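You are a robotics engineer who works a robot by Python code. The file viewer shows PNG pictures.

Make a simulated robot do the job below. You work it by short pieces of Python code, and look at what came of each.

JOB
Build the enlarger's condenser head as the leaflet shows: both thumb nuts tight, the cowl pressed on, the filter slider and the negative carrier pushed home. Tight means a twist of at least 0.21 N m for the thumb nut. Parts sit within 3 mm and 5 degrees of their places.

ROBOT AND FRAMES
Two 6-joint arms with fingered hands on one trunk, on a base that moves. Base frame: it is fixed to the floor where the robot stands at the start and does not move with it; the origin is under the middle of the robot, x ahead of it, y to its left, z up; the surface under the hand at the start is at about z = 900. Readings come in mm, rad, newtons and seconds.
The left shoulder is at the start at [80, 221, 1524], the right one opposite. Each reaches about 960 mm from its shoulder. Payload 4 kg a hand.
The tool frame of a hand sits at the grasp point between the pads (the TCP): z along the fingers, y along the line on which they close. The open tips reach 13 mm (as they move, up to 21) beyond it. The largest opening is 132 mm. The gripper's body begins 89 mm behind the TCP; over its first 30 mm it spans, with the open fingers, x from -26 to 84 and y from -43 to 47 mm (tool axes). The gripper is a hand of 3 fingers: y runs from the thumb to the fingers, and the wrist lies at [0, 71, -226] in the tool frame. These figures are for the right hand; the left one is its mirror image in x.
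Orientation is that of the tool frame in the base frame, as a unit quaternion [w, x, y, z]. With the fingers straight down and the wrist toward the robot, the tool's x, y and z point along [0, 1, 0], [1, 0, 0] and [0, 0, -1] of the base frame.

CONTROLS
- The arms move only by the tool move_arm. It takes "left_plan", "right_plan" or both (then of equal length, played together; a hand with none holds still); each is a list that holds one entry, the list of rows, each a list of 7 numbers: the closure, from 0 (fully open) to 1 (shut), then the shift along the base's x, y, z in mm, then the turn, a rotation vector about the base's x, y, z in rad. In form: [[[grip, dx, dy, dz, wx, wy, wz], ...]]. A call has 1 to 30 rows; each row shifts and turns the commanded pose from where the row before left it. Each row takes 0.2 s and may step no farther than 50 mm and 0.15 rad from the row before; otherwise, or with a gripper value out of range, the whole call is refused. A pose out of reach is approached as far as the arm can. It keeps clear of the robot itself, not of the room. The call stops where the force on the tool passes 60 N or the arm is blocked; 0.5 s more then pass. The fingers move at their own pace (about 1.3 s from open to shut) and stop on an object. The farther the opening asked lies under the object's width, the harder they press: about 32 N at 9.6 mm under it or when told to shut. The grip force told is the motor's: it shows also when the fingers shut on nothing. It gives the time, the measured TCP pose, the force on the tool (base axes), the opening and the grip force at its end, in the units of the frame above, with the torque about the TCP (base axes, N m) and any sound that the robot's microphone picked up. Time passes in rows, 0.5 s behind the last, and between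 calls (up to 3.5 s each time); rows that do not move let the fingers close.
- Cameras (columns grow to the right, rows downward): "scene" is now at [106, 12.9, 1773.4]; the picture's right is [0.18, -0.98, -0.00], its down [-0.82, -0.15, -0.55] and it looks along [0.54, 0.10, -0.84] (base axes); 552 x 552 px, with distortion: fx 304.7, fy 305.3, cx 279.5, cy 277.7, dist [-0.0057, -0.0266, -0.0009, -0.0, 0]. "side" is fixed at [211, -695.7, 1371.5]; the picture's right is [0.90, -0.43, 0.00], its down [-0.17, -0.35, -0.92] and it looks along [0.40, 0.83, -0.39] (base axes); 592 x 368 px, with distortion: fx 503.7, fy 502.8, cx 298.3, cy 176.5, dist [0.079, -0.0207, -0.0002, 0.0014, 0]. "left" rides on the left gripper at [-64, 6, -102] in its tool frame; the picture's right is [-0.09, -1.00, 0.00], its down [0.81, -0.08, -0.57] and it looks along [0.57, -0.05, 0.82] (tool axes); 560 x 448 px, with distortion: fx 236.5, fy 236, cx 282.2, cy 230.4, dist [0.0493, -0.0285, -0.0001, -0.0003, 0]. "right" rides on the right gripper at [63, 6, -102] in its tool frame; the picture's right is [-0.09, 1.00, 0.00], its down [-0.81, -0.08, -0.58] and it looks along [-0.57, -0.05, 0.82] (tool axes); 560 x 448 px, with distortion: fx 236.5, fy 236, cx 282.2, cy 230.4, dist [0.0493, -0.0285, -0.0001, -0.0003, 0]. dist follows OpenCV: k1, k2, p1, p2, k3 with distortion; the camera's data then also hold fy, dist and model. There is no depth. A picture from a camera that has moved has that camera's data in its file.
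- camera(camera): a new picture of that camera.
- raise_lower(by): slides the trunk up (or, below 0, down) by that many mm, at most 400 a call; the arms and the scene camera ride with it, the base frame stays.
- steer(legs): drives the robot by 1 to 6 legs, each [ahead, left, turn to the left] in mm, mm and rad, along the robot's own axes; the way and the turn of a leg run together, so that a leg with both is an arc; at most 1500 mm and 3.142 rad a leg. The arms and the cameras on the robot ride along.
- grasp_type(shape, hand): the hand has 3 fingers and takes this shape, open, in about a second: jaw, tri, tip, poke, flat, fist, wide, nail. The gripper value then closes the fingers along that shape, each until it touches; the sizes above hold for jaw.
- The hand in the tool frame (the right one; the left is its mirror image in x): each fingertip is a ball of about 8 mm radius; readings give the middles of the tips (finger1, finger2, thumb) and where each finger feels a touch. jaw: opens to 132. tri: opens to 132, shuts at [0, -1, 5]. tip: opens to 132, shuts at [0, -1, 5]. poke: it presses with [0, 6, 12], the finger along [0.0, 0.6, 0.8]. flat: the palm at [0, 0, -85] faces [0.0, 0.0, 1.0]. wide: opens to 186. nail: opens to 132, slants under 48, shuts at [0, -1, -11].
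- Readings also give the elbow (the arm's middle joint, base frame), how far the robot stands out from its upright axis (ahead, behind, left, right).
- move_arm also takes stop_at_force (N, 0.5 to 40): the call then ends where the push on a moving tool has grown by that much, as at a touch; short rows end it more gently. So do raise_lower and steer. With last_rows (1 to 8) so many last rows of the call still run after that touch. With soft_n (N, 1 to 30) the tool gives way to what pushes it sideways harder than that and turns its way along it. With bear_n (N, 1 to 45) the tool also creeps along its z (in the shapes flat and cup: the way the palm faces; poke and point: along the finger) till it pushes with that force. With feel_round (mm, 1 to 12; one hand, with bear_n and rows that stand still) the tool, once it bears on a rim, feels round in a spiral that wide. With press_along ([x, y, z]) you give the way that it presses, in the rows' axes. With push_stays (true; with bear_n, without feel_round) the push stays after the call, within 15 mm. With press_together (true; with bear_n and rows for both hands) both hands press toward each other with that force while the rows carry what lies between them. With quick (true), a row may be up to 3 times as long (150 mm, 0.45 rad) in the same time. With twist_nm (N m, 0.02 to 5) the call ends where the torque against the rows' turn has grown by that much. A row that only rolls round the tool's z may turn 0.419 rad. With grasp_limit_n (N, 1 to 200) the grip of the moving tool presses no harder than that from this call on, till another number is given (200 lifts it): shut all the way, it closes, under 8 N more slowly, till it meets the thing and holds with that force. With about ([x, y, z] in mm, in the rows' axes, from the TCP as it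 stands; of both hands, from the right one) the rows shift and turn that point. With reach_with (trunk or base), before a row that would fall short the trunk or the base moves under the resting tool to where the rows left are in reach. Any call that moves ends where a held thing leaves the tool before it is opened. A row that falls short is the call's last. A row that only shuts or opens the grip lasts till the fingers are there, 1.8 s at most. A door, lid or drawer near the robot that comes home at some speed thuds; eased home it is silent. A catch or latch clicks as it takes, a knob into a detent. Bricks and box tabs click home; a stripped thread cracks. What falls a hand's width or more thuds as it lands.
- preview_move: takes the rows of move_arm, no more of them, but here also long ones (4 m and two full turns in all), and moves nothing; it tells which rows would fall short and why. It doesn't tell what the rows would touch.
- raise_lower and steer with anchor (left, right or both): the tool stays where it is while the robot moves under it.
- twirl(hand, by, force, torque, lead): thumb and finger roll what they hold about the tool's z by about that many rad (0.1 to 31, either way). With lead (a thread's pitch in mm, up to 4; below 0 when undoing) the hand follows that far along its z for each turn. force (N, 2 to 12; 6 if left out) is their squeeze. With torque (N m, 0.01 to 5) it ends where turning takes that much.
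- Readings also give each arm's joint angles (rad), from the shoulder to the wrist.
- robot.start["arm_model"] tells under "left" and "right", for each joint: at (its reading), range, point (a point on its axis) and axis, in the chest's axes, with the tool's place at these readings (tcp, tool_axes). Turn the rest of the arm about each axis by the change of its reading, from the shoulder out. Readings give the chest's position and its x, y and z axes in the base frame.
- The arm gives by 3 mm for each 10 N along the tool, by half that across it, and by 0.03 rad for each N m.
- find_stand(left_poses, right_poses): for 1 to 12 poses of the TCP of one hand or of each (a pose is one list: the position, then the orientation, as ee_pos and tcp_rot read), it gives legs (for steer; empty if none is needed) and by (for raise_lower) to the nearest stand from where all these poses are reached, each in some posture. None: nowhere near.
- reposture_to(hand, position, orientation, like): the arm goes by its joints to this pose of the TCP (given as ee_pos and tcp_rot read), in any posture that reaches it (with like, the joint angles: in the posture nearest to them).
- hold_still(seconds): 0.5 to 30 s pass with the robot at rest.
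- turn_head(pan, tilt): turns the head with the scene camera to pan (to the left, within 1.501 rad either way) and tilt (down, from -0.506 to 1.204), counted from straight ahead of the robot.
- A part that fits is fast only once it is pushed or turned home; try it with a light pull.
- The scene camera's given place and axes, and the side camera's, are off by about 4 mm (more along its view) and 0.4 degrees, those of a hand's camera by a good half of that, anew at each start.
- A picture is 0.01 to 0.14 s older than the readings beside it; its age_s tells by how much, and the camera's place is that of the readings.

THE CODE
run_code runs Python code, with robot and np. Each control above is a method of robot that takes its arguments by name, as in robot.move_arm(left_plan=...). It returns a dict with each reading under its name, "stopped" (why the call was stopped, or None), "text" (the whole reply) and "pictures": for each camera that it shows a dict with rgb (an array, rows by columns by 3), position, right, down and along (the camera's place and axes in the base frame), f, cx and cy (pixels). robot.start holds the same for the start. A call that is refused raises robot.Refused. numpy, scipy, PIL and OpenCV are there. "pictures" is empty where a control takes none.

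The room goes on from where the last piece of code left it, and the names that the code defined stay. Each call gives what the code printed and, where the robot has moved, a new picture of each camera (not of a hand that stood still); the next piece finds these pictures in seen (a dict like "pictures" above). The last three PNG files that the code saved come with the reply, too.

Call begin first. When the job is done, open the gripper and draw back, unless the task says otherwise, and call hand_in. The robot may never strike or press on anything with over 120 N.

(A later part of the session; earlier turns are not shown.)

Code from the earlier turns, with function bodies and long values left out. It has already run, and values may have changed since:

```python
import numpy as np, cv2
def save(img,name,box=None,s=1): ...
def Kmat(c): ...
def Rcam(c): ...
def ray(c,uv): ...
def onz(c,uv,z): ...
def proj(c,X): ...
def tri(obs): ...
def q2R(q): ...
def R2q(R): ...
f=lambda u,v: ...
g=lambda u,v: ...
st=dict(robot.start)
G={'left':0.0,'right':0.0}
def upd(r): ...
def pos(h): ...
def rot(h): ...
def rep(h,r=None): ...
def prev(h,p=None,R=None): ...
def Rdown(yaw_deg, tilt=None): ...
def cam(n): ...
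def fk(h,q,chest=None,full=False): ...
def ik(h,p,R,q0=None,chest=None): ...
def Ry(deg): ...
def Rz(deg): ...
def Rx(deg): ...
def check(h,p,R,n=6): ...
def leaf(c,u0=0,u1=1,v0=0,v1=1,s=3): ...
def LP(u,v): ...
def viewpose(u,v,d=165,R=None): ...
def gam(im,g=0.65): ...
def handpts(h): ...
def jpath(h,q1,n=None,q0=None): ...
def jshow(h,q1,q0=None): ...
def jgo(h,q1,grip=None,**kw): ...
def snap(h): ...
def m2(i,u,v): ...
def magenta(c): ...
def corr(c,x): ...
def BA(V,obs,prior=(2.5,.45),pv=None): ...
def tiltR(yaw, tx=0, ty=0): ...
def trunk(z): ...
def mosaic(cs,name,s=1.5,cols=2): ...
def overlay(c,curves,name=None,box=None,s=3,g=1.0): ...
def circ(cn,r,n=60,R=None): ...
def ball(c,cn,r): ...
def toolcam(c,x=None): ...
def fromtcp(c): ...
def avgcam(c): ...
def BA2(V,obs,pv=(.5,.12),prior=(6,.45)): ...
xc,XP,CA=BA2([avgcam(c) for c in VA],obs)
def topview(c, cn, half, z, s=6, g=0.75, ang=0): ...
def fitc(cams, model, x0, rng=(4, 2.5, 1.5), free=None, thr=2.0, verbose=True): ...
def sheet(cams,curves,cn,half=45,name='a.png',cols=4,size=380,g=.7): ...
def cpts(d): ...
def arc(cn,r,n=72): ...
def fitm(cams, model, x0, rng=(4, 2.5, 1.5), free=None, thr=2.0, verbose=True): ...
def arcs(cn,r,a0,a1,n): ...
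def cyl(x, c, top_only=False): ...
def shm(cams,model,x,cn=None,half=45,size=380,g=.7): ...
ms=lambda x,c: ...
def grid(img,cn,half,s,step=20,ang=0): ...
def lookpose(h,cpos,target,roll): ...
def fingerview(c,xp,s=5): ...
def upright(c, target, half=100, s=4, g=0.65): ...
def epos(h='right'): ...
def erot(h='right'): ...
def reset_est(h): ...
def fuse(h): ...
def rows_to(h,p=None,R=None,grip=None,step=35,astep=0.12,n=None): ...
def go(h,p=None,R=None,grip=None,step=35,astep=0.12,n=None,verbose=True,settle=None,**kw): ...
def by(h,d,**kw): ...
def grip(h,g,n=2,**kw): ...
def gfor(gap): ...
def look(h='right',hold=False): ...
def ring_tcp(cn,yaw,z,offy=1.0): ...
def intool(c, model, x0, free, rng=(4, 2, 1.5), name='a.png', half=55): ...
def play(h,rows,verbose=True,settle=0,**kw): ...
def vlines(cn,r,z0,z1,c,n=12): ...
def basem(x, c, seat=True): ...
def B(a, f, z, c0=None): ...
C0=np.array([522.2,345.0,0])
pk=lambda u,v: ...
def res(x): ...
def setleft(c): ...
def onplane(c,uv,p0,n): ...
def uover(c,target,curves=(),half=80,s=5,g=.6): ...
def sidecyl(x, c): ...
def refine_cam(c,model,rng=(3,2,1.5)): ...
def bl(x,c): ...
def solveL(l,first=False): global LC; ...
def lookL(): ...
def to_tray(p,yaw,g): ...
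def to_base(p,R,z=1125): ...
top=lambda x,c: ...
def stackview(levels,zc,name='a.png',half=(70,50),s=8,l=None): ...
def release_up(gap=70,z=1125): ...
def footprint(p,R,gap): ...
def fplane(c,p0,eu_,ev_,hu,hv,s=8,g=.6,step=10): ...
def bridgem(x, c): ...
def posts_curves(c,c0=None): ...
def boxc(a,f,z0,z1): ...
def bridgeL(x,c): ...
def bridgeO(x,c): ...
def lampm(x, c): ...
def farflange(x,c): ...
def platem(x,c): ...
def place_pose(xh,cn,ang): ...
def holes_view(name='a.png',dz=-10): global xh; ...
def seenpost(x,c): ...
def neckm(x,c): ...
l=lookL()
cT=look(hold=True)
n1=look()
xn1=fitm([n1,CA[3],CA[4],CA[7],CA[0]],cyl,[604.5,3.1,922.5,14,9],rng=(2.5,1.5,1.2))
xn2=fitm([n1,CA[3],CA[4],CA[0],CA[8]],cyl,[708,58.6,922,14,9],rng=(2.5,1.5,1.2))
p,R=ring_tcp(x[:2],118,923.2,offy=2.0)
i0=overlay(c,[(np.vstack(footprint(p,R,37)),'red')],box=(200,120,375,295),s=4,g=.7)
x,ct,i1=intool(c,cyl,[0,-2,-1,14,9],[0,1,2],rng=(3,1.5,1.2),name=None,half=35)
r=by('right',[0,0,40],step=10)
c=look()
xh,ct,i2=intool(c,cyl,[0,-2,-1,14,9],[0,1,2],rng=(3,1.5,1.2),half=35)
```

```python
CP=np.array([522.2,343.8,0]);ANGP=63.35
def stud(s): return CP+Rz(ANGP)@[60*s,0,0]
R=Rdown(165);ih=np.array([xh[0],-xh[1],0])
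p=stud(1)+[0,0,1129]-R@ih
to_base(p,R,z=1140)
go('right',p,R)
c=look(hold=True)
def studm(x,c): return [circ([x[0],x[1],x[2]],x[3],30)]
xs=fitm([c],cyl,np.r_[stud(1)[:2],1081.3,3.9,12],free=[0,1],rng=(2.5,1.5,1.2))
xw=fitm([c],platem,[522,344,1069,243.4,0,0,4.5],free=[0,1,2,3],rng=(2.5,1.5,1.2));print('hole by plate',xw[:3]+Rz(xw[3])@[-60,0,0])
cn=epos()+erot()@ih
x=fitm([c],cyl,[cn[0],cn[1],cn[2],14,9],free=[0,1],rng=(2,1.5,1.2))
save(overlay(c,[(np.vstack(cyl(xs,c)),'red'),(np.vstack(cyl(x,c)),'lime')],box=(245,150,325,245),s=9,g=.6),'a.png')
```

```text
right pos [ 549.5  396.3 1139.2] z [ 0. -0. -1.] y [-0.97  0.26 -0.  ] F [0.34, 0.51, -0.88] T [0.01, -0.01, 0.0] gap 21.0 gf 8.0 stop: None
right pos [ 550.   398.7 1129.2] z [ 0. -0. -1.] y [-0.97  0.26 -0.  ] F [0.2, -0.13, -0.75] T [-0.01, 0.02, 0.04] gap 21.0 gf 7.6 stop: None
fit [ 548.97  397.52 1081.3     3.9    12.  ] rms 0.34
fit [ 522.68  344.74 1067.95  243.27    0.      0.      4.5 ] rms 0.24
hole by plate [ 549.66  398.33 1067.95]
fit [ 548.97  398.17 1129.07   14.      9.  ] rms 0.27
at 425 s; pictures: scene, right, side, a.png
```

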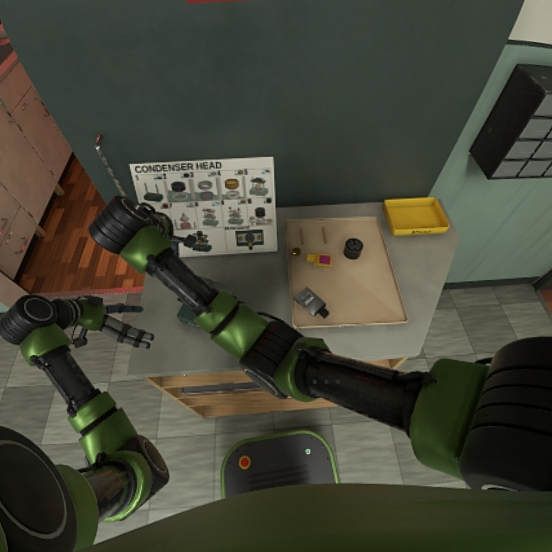

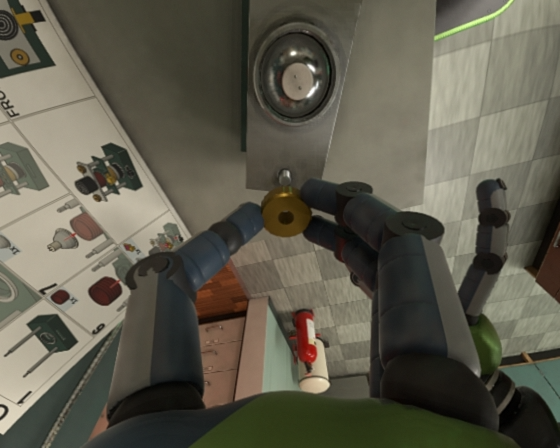

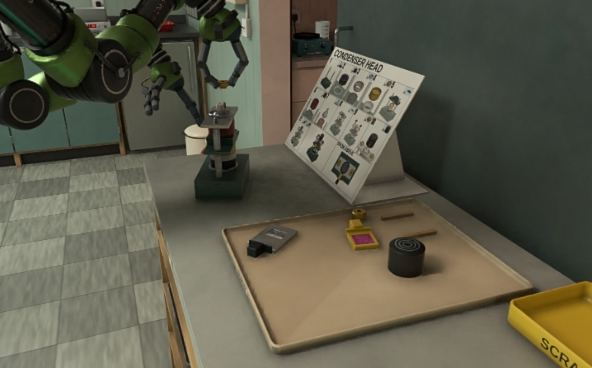

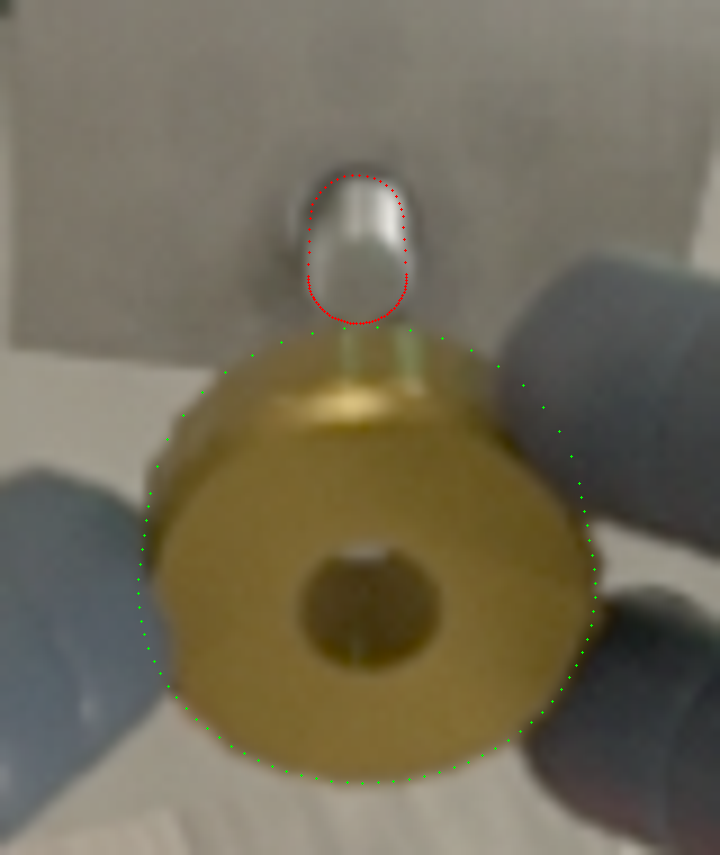

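```python
p=epos()+[0,-.4,0];p[2]=1098.5
r=go('right',p,step=3,stop_at_force=2.5)
def nutside(s,name='a.png',zc=1085):
    l=lookL()
    im=uover(l,stud(s)+[0,0,zc],[],half=(35,28),s=14)
    if name: save(im,name)
    return im
nutside(1);
```

```text
right pos [ 552.   398.  1097.3] z [ 0. -0. -1.] y [-0.97  0.26 -0.  ] F [0.0, -1.0, -0.6] T [-0.01, 0.02, -0.01] gap 21.0 gf 7.4 stop: None
at 428 s; pictures: scene, right, side, a.png
```

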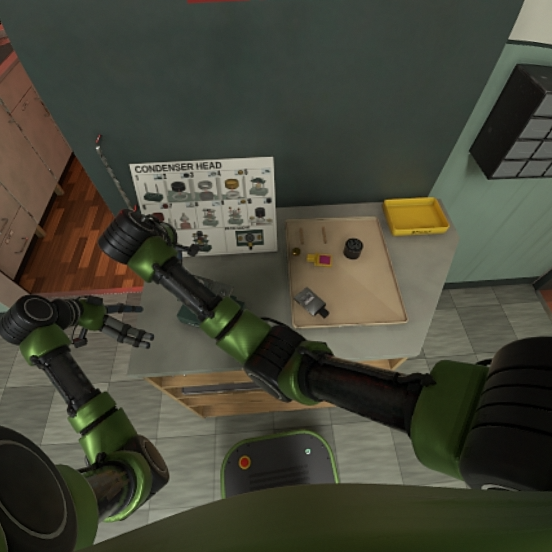

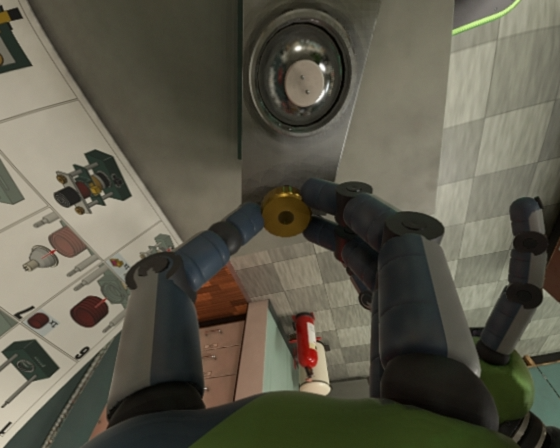

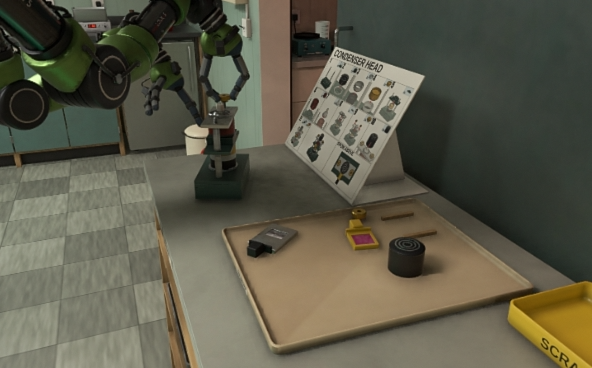

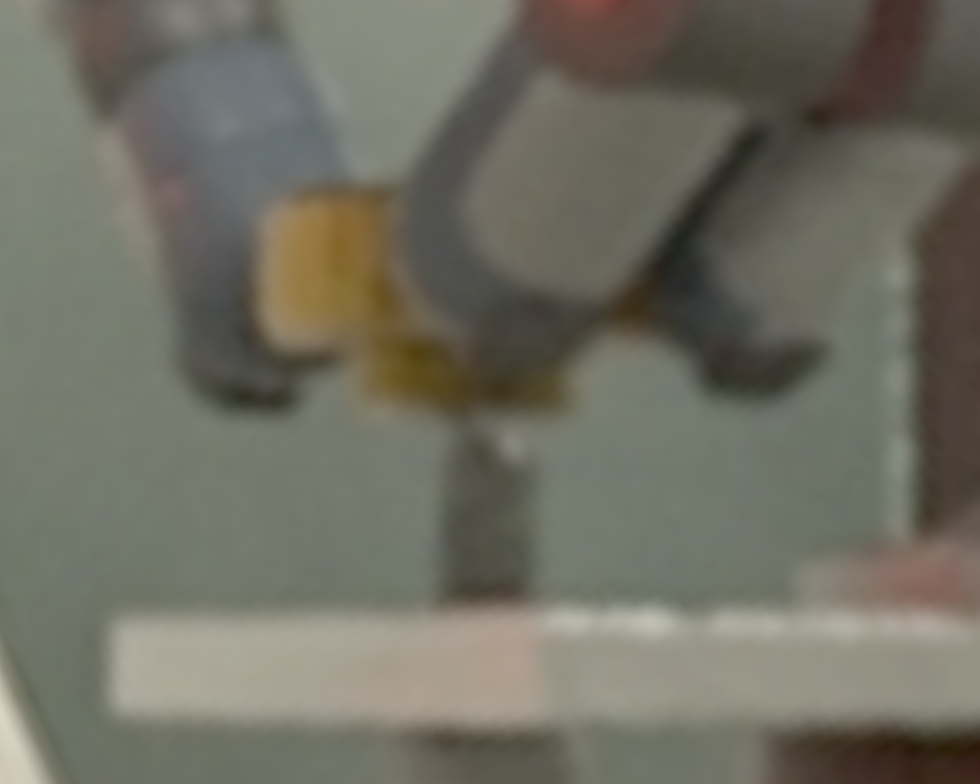

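```python
def nut_off(s):
    c=look(hold=True)
    m=lambda x,c:[a for i,a in enumerate(platem(x,c)) if i not in(1,4)]
    xw=fitm([c],m,[522.3,344.3,1068.5,243.3,0,0,4.5],free=[0,1,2,3],rng=(2.5,1.5,1.2));hp=xw[:3]+Rz(xw[3])@[-60*s,0,0]
    cn=epos()+erot()@ih
    x=fitm([c],cyl,[cn[0],cn[1],cn[2],14,9],free=[0,1],rng=(2,1.5,1.2))
    print('hole - nut',hp[:2]-x[:2]);return c,xw,x,m
c,xw,x,m=nut_off(1)
by('right',[-1.3,-.7,0])
c,xw,x,m=nut_off(1)
a=nutside(1,None);b=overlay(c,[(np.vstack(m(xw,c)),'red'),(np.vstack(cyl(x,c)),'lime')],box=(220,60,390,256),s=4,g=.6)
save(np.hstack([a,b]),'a.png')
```

```text
fit [ 522.52  344.47 1067.99  243.38    0.      0.      4.5 ] rms 0.18
fit [ 550.    397.93 1098.14   14.      9.  ] rms 0.32
hole - nut [-0.59  0.18]
right pos [ 550.5  397.3 1097.3] z [ 0. -0. -1.] y [-0.97  0.26 -0.  ] F [-0.04, -0.54, -0.58] T [-0.01, 0.0, -0.02] gap 21.0 gf 8.3 stop: None
fit [ 522.13  343.63 1067.88  243.26    0.      0.      4.5 ] rms 0.22
fit [ 548.92  397.39 1097.93   14.      9.  ] rms 0.29
hole - nut [ 0.21 -0.18]
at 430 s; pictures: scene, side, a.png
```

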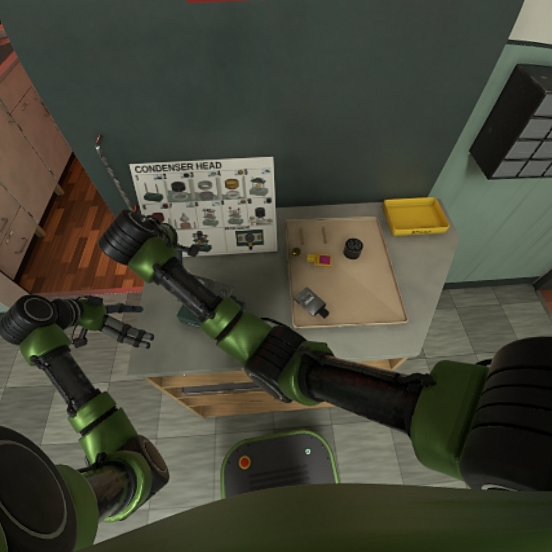

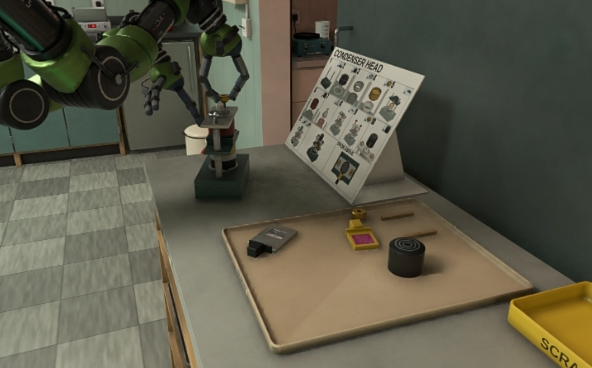

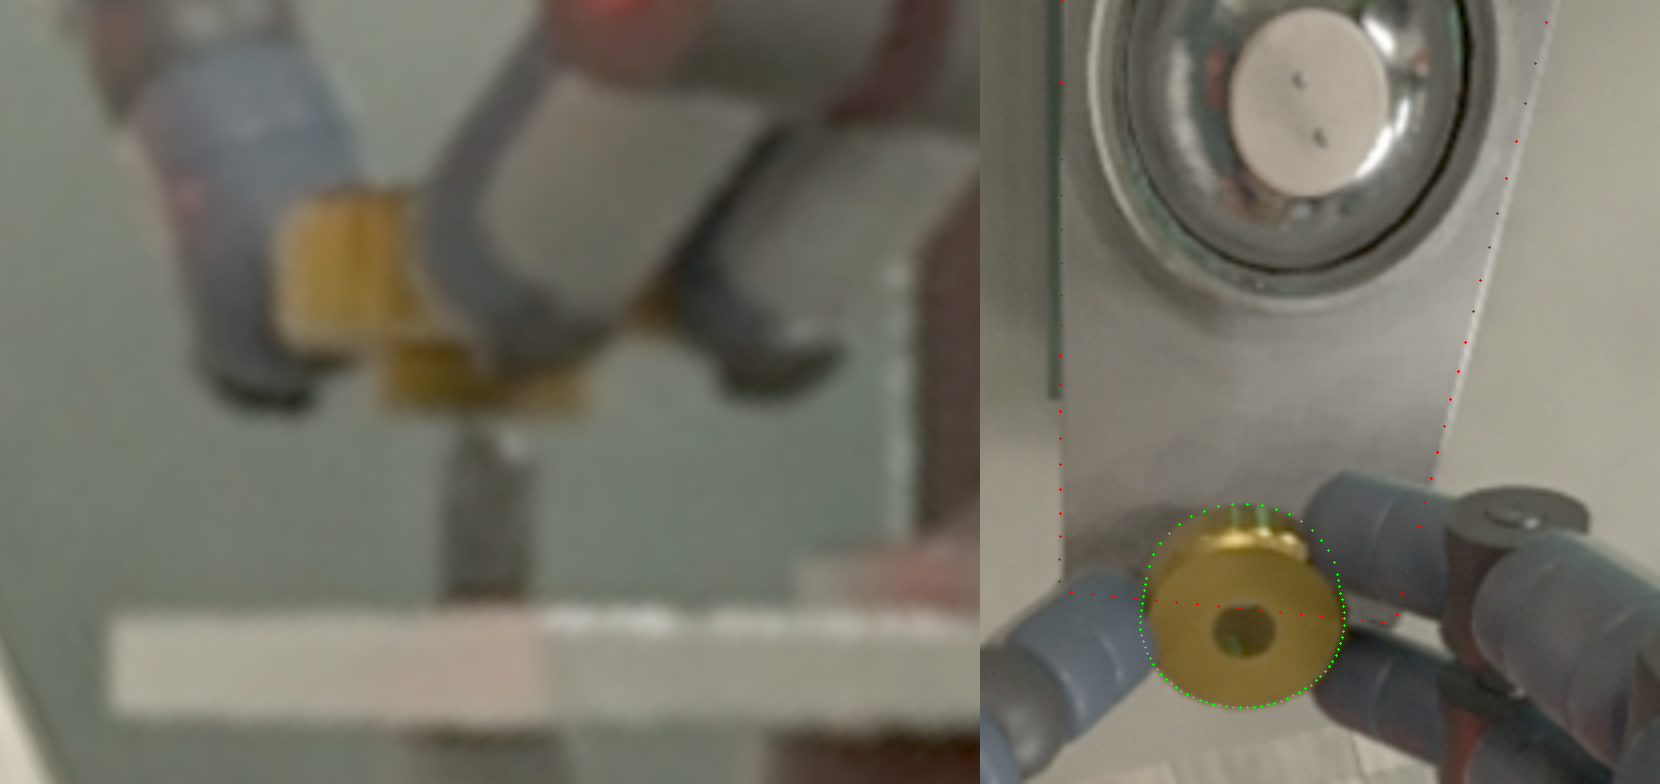

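```python
r=by('right',[0,0,-9],step=.6,stop_at_force=2.5)
r=play('right',[[G['right'],0,0,0,0,0,0]]*6,bear_n=3)
print(st['right_fingertips'])
nutside(1);
```

```text
right pos [ 549.8  398.8 1087.9] z [ 0. -0. -1.] y [-0.97  0.26 -0.  ] F [0.6, 1.3, 0.9] T [0.01, -0.02, 0.03] gap 21.0 gf 7.8 stop: None
right pos [ 550.   397.3 1087.2] z [ 0.  0. -1.] y [-0.97  0.26 -0.  ] F [0.36, 1.71, 1.72] T [0.02, 0.01, -0.02] gap 21.0 gf 7.7 stop: None
[[12.0, 17.4, 4.4], [-12.0, 17.0, 4.6], [0.4, -19.0, 3.9]]
at 434 s; pictures: scene, right, side, a.png
```

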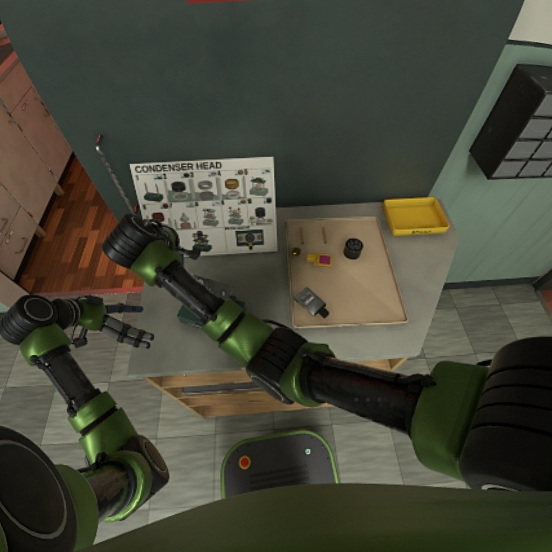

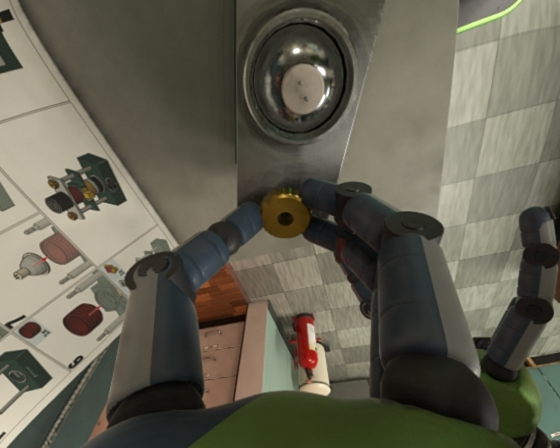

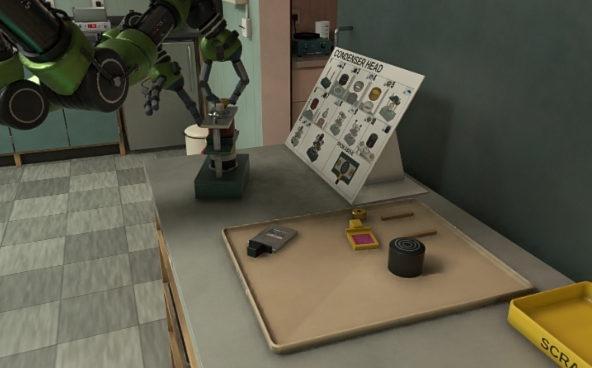

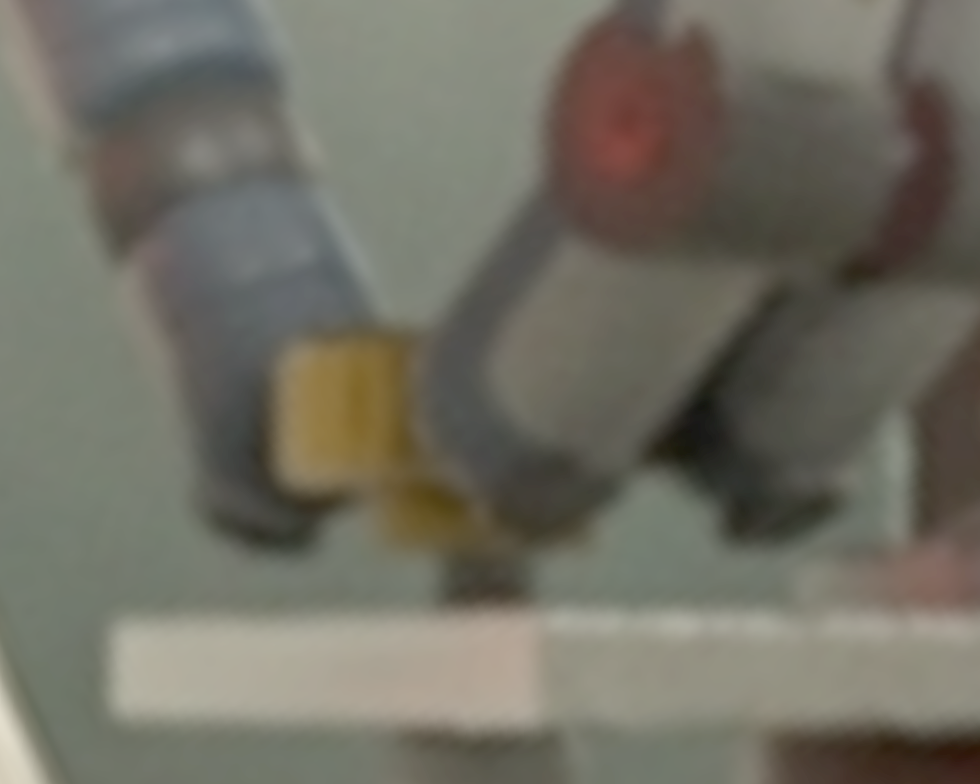

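```python
def tw(**kw):
    r=upd(robot.twirl(hand='right',**kw));reset_est('right')
    for l in r['text'].split('\n'):
        key=l.split(':')[0]
        if key not in robot.start and 'joints allow' not in key: print('  !',l)
    rep('right');G['right']=gfor(st['right_finger_gap']);return r
r=tw(by=6.3,force=6,torque=0.1,lead=1.0)
nutside(1);
```

```text
! left_mean force: [0.06, -0.11, -0.02]
  ! right_mean force: [0.02, -0.18, -0.04]
  ! fingers rolled: 5.236
  ! strokes: 9
right pos [ 549.3  397.3 1082.6] z [ 0.01  0.01 -1.  ] y [-0.83  0.56  0.  ] F [0.1, -0.6, -0.1] T [0.01, -0.02, 0.0] gap 30.4 gf 0.1 stop: None
at 500 s; pictures: scene, right, side, a.png
```

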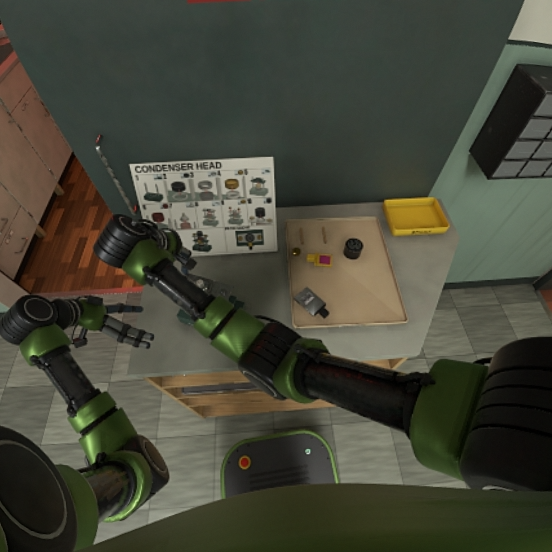

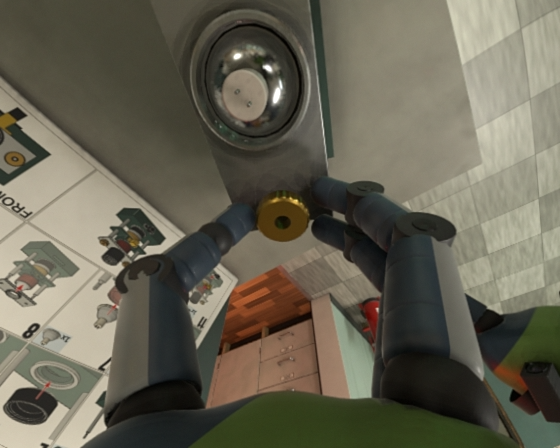

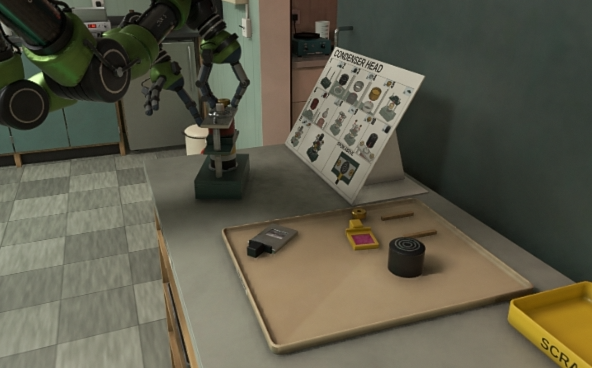

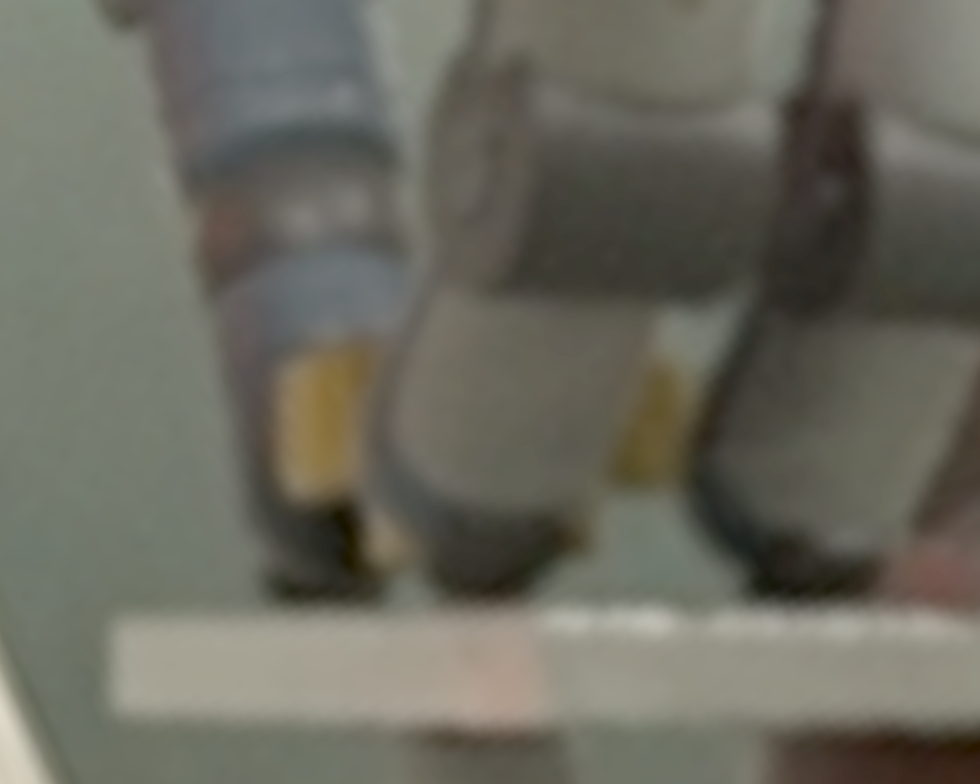

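```python
print(r['text'][-900:])
grip('right',gfor(38),verbose=False)
by('right',[0,0,5],verbose=False)
SL=np.array([548.9,397.4,0])
def nutpose(S_,yaw,z,offy=1.6):
    R=Rdown(yaw);return S_+[0,0,z]-R[:,1]*offy,R
go('right',*nutpose(SL,200,1100))
print(st['right_joint angles'])
c=look(hold=True)
x=fitm([c],cyl,[SL[0],SL[1],1086,14,9],free=[0,1],rng=(2.5,1.5,1.2))
a=nutside(1,None);b=overlay(c,[(np.vstack(cyl(x,c)),'lime')],box=(240,150,338,248),s=8,g=.6)
save(np.hstack([a,b]),'a.png')
```

```text
5.4], [12.0, 74.3, 5.1], [0.0, -75.0, 4.4]]
left_joint angles: [0.562, 0.052, 0.0, 1.95, 0.593, -1.667, -2.714]
left_elbow: [128.7, 466.0, 1107.5]
right_ee_pos: [549.3, 397.3, 1082.6]
right_tcp_rot: [0.007, -0.47, 0.883, 0.004]
right_ft_force: [0.1, -0.6, -0.1]
right_mean force: [0.02, -0.18, -0.04]
right_ft_torque: [0.01, -0.02, 0.0]
right_finger_gap: 30.4
right_grasp_force: 0.1
right_shape: tip
right_fingertips: [[12.4, 23.6, 6.0], [-12.4, 23.1, 4.5], [-0.5, -24.7, 4.0]]
right_joint angles: [-0.826, 0.682, 0.0, 1.285, -0.702, -1.763, -1.93]
right_elbow: [259.7, 190.6, 1214.8]
trunk travel left (down, up): [-733.0, 107.0]
robot x, y, heading: [1.7, 215.3, -0.001]
stands out: [609.0, 290.0, 490.0, 320.0]
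chest position: [2.7, 217.0, 1479.4]
chest axes: [[1.0, -0.0002, -0.0023], [0.0002, 1.0, -0.0016], [0.0023, 0.0016, 1.0]]
head pan, tilt: [-0.15, 1.002]
fingers rolled: 5.236
strokes: 9
right pos [ 551.2  396.9 1100.3] z [ 0. -0. -1.] y [-0.94 -0.34  0.  ] F [0.17, 0.26, 0.12] T [0.0, -0.01, 0.01] gap 38.0 gf 0.1 stop: None
[-0.756, 0.576, 0.0, 1.525, -0.262, -1.449, -2.791]
fit [ 549.71  398.41 1086.     14.      9.  ] rms 0.24
at 504 s; pictures: scene, right, side, a.png
```

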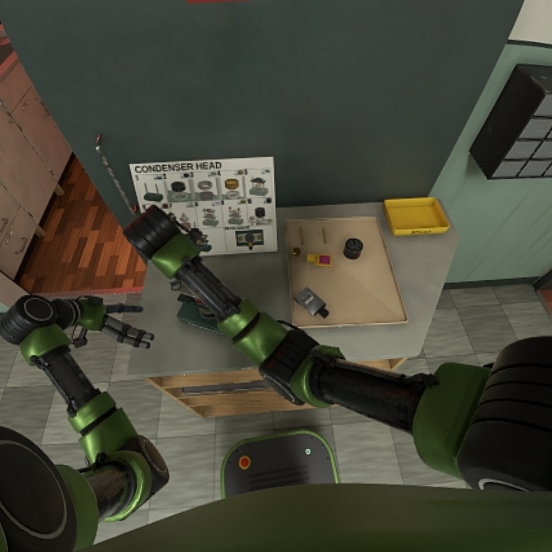

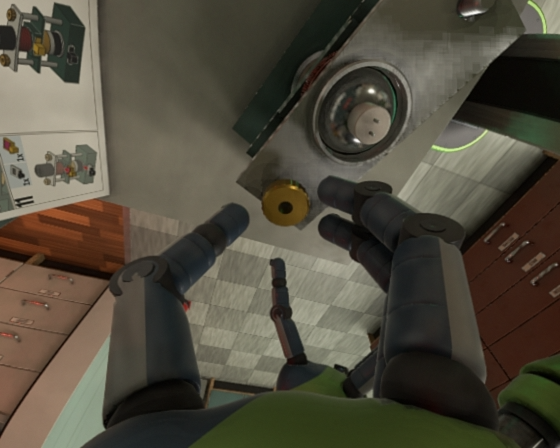

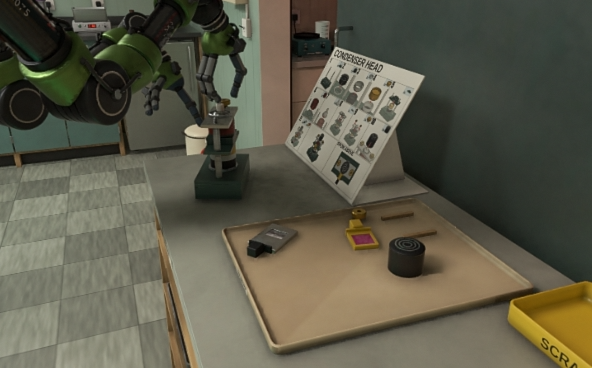

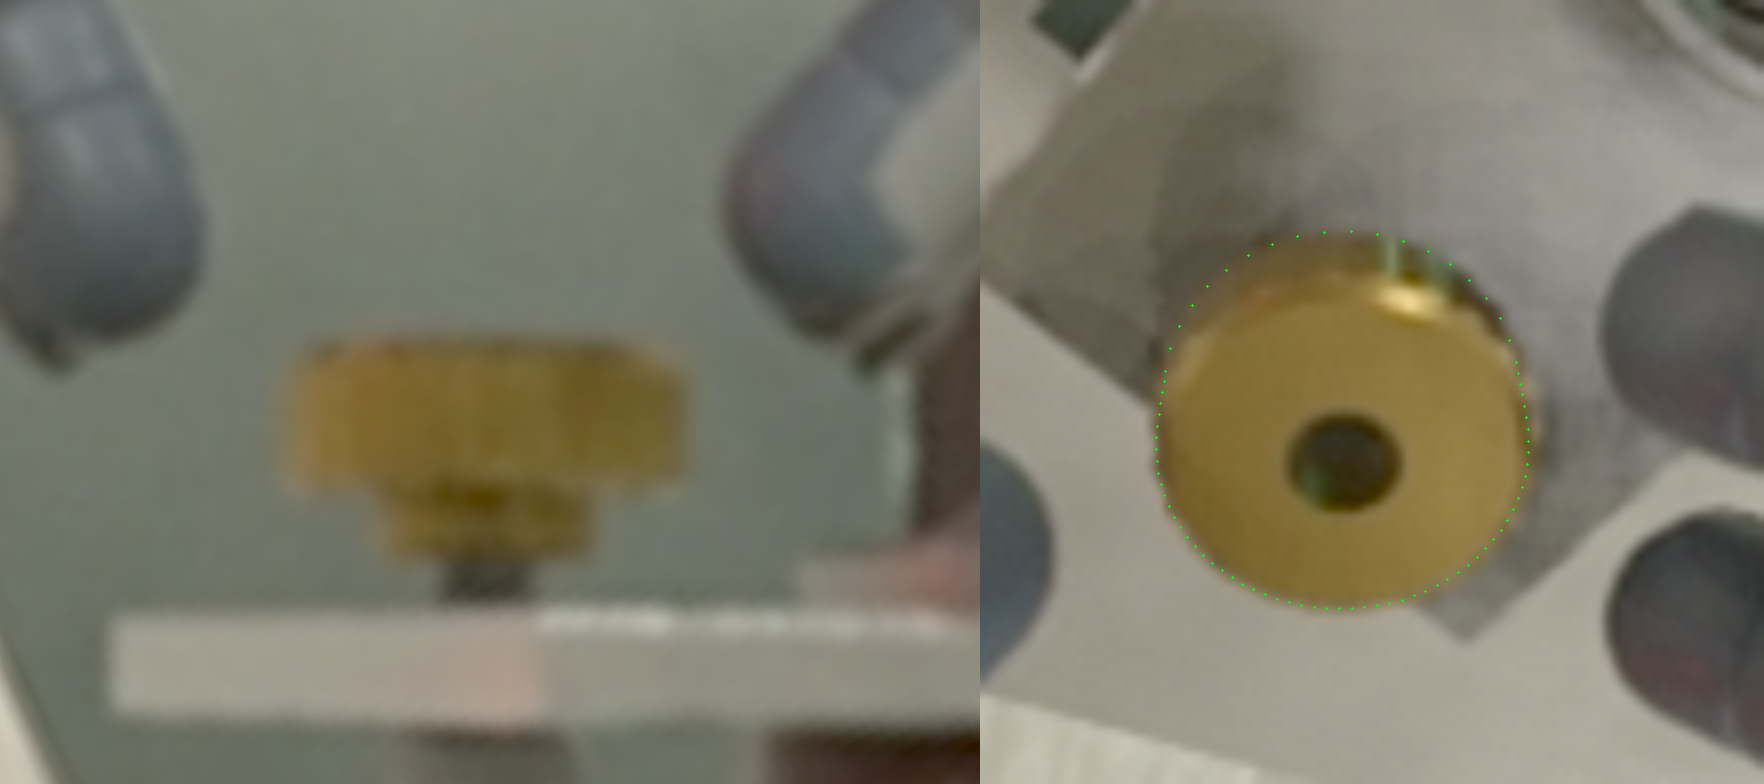

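```python
SL=np.array([549.3,397.8,0])
def stroke(S_,z,y0=200,y1=132,force=8,twist=.08,da=6.,dz=-.2,gap_open=34,verbose=True):
    go('right',*nutpose(S_,y0,z),grip=gfor(gap_open),astep=.14,verbose=False,settle=1)
    r=grip('right',gfor(5),n=3,grasp_limit_n=force,verbose=False)
    F0=np.array(st['right_ft_force']);T0=np.array(st['right_ft_torque']);g0=st['right_finger_gap']
    n=int(round(abs(y0-y1)/da));ys=np.linspace(y0,y1,n+1);rows=[]
    for a,b in zip(ys,ys[1:]):
        d=nutpose(S_,b,z)[0]-nutpose(S_,a,z)[0]
        rows.append([G['right'],float(d[0]),float(d[1]),dz/n,0,0,float(np.radians(b-a))])
    r=play('right',rows,verbose=False,twist_nm=twist)
    R=rot('right');yaw=np.degrees(np.arctan2(R[1,1],R[0,1]))%360
    if verbose: print('gap',g0,'F0',F0,'-> yaw',round(yaw,1),'F',st['right_ft_force'],'T',st['right_ft_torque'],'gf',st['right_grasp_force'],'z',pos('right')[2],r['stopped'])
    return r
def opennut(gap=34): grip('right',gfor(gap),n=2,verbose=False)
for i in range(4):
    r=stroke(SL,1086.6-.2*i)
    opennut()
    if r['stopped']: break
go('right',*nutpose(SL,200,1086),astep=.14)
nutside(1);
```

```text
gap 22.2 F0 [-0.34 -0.3   0.09] -> yaw 132.1 F [0.2, 0.2, -0.3] T [-0.04, 0.0, 0.04] gf 7.8 z 1085.8 None
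gap 22.3 F0 [-0.54 -0.18  0.56] -> yaw 132.1 F [-1.2, -1.1, 0.0] T [0.0, 0.03, 0.03] gf 7.8 z 1085.8 None
gap 22.1 F0 [-0.35 -0.05  0.4 ] -> yaw 132.1 F [-0.8, -0.7, 0.9] T [0.0, -0.02, 0.07] gf 5.8 z 1085.6 None
gap 22.8 F0 [-1.23 -0.34  0.17] -> yaw 132.1 F [-4.1, 0.1, 0.2] T [-0.02, -0.02, 0.01] gf 8.0 z 1086.2 None
right pos [ 551.1  398.2 1086. ] z [-0.  0. -1.] y [-0.94 -0.34  0.  ] F [-0.13, 0.2, 0.33] T [-0.01, 0.01, 0.03] gap 32.3 gf 0.0 stop: None
at 538 s; pictures: scene, right, side, a.png
```

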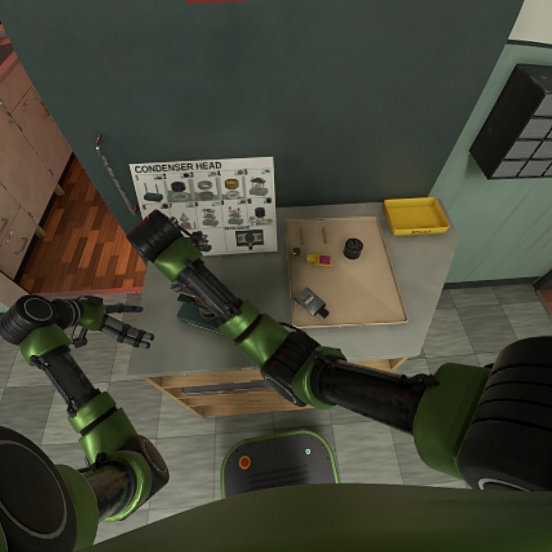

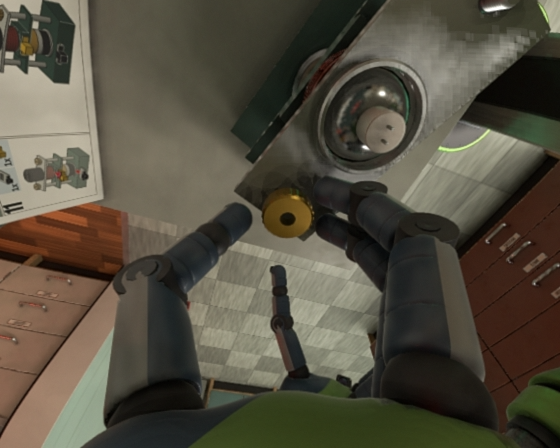

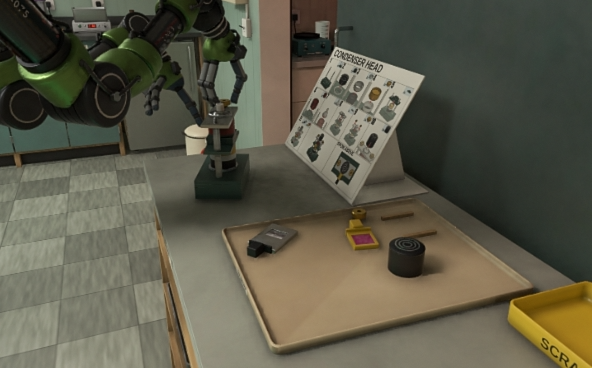

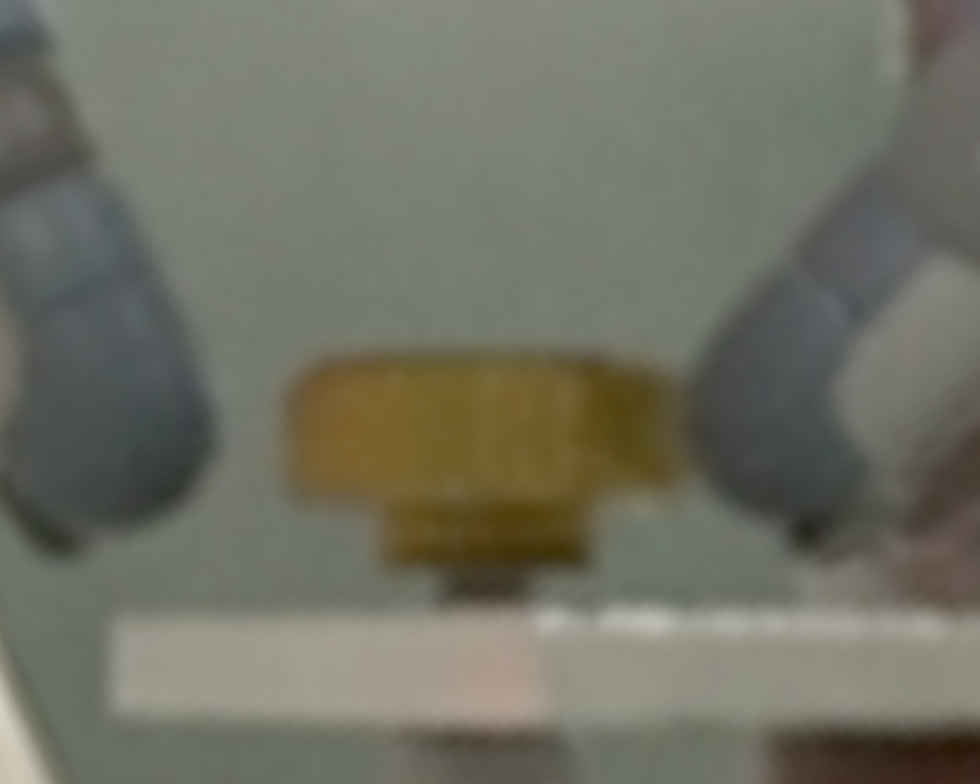

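```python
SL=np.array([548.9,397.7,0])
for i in range(13):
    r=stroke(SL,max(1085.0,1085.9-.2*i))
    Tz=st['right_ft_torque'][2]
    opennut()
    if r['stopped'] or Tz>.1: break
go('right',*nutpose(SL,200,1086),astep=.14)
nutside(1);
```

```text
gap 19.5 F0 [-0.74 -0.43  0.17] -> yaw 132.1 F [-2.8, 1.4, -0.4] T [0.02, 0.03, 0.04] gf 8.1 z 1086.1 None
gap 21.4 F0 [ 0.39 -0.04  0.09] -> yaw 132.1 F [-1.7, 0.2, -0.3] T [0.06, 0.01, 0.04] gf 8.6 z 1086.5 None
gap 23.8 F0 [-0.17  0.02  0.18] -> yaw 132.2 F [-2.0, -2.0, 0.7] T [0.01, 0.02, 0.02] gf 8.6 z 1086.8 None
gap 21.8 F0 [-0.97 -0.24  0.33] -> yaw 132.1 F [-0.9, 0.6, 0.3] T [0.01, 0.02, 0.03] gf 8.2 z 1083.2 None
gap 21.0 F0 [0.85 0.27 0.29] -> yaw 132.2 F [-0.8, -1.2, -0.2] T [0.01, 0.04, 0.03] gf 8.0 z 1086.9 None
gap 22.3 F0 [ 0.54  0.55 -0.02] -> yaw 132.1 F [-2.4, 1.7, 0.1] T [0.07, 0.02, 0.06] gf 8.4 z 1085.4 None
gap 20.9 F0 [-0.05 -0.39  0.08] -> yaw 131.9 F [-4.3, -2.2, 0.4] T [-0.01, 0.04, 0.05] gf 7.7 z 1085.0 None
gap 22.1 F0 [-1.54 -0.31  0.45] -> yaw 132.3 F [-4.1, -1.6, 0.0] T [-0.01, 0.01, 0.04] gf 7.8 z 1084.7 None
gap 20.8 F0 [-1.92 -0.81  0.44] -> yaw 131.9 F [-0.9, -1.0, -0.6] T [0.01, 0.02, 0.05] gf 8.3 z 1085.2 None
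gap 21.8 F0 [-0.93 -0.61  0.2 ] -> yaw 132.2 F [-2.3, -2.4, -0.1] T [0.01, 0.0, 0.03] gf 8.1 z 1085.8 None
gap 21.4 F0 [-0.17 -0.44  0.46] -> yaw 131.8 F [-0.6, -2.0, -0.2] T [-0.02, 0.0, 0.02] gf 7.5 z 1085.7 None
gap 22.4 F0 [ 0.26 -0.11  0.36] -> yaw 132.1 F [0.3, 1.2, -0.2] T [-0.03, 0.04, -0.01] gf 7.7 z 1085.3 None
gap 20.6 F0 [ 0.37 -0.18  0.38] -> yaw 132.1 F [-1.6, -1.0, -0.4] T [-0.04, 0.0, 0.02] gf 8.1 z 1085.0 None
right pos [ 551.   398.1 1087.3] z [ 0.  0. -1.] y [-0.94 -0.34 -0.  ] F [-0.08, -0.03, 0.04] T [0.02, 0.02, -0.01] gap 34.2 gf 0.1 stop: None
at 645 s; pictures: scene, side, a.png
```

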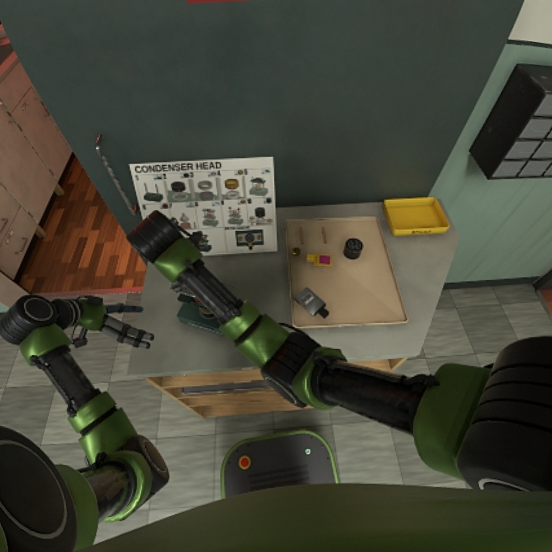

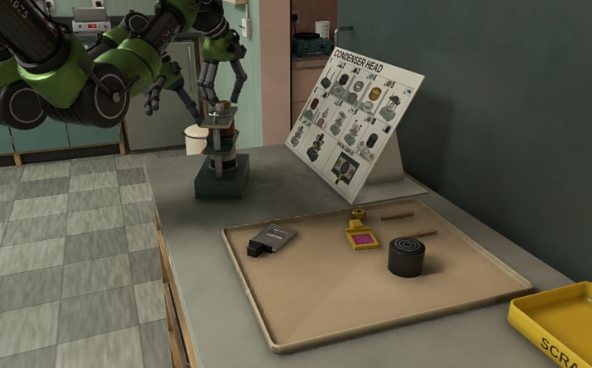

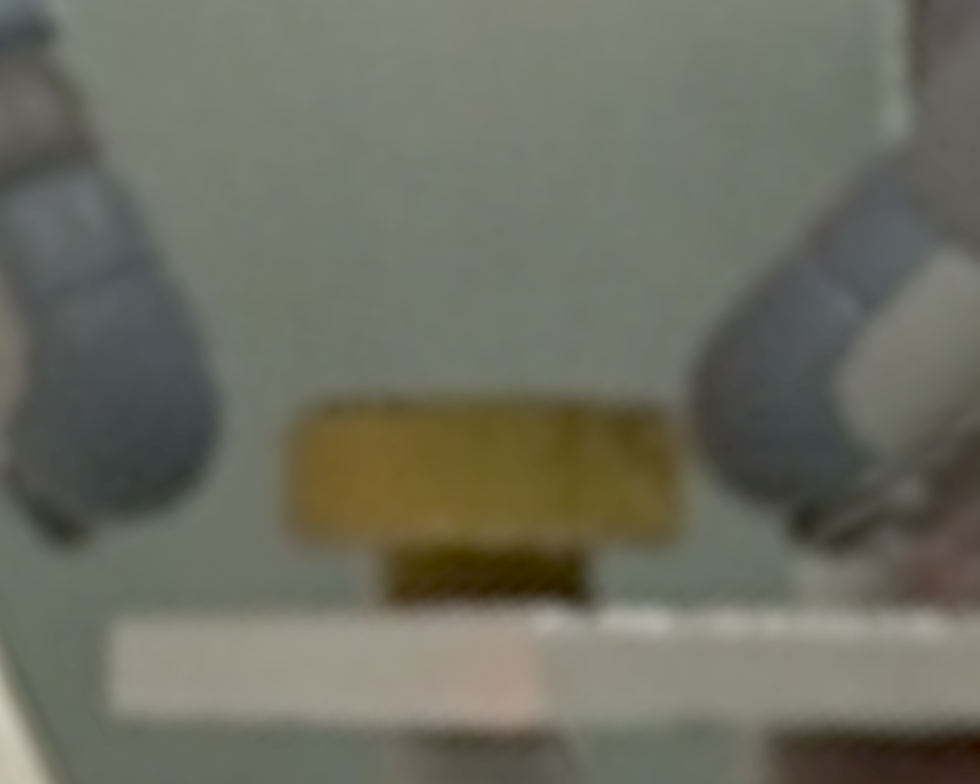

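```python
for i in range(6):
    r=stroke(SL,1084.2,da=5,dz=-.15)
    Tz=st['right_ft_torque'][2]
    if r['stopped'] or Tz>.1: break
    opennut()
print([l for l in r['text'].split('\n') if l.split(':')[0] not in robot.start])
nutside(1);
```

```text
gap 22.0 F0 [-0.18  0.17  0.15] -> yaw 132.2 F [-2.2, -2.8, 0.3] T [0.0, 0.02, 0.08] gf 8.7 z 1084.0 None
gap 21.9 F0 [-0.58 -0.24  0.29] -> yaw 175.5 F [-0.7, -2.7, 0.2] T [-0.05, -0.03, 0.1] gf 7.4 z 1084.4 stopped in row 6 (right hand): the torque grew by the amount asked; the commanded pose is now the measured one
['right_touch: [[8.4, 13.3, 4.3], [-8.2, 13.6, 5.7], [-0.9, -12.1, 2.4]]', "right joints allow a turn about the tool's z of: [0.873, -0.524]", 'stopped in row 6 (right hand): the torque grew by the amount asked; the commanded pose is now the measured one']
at 658 s; pictures: scene, right, side, a.png
```

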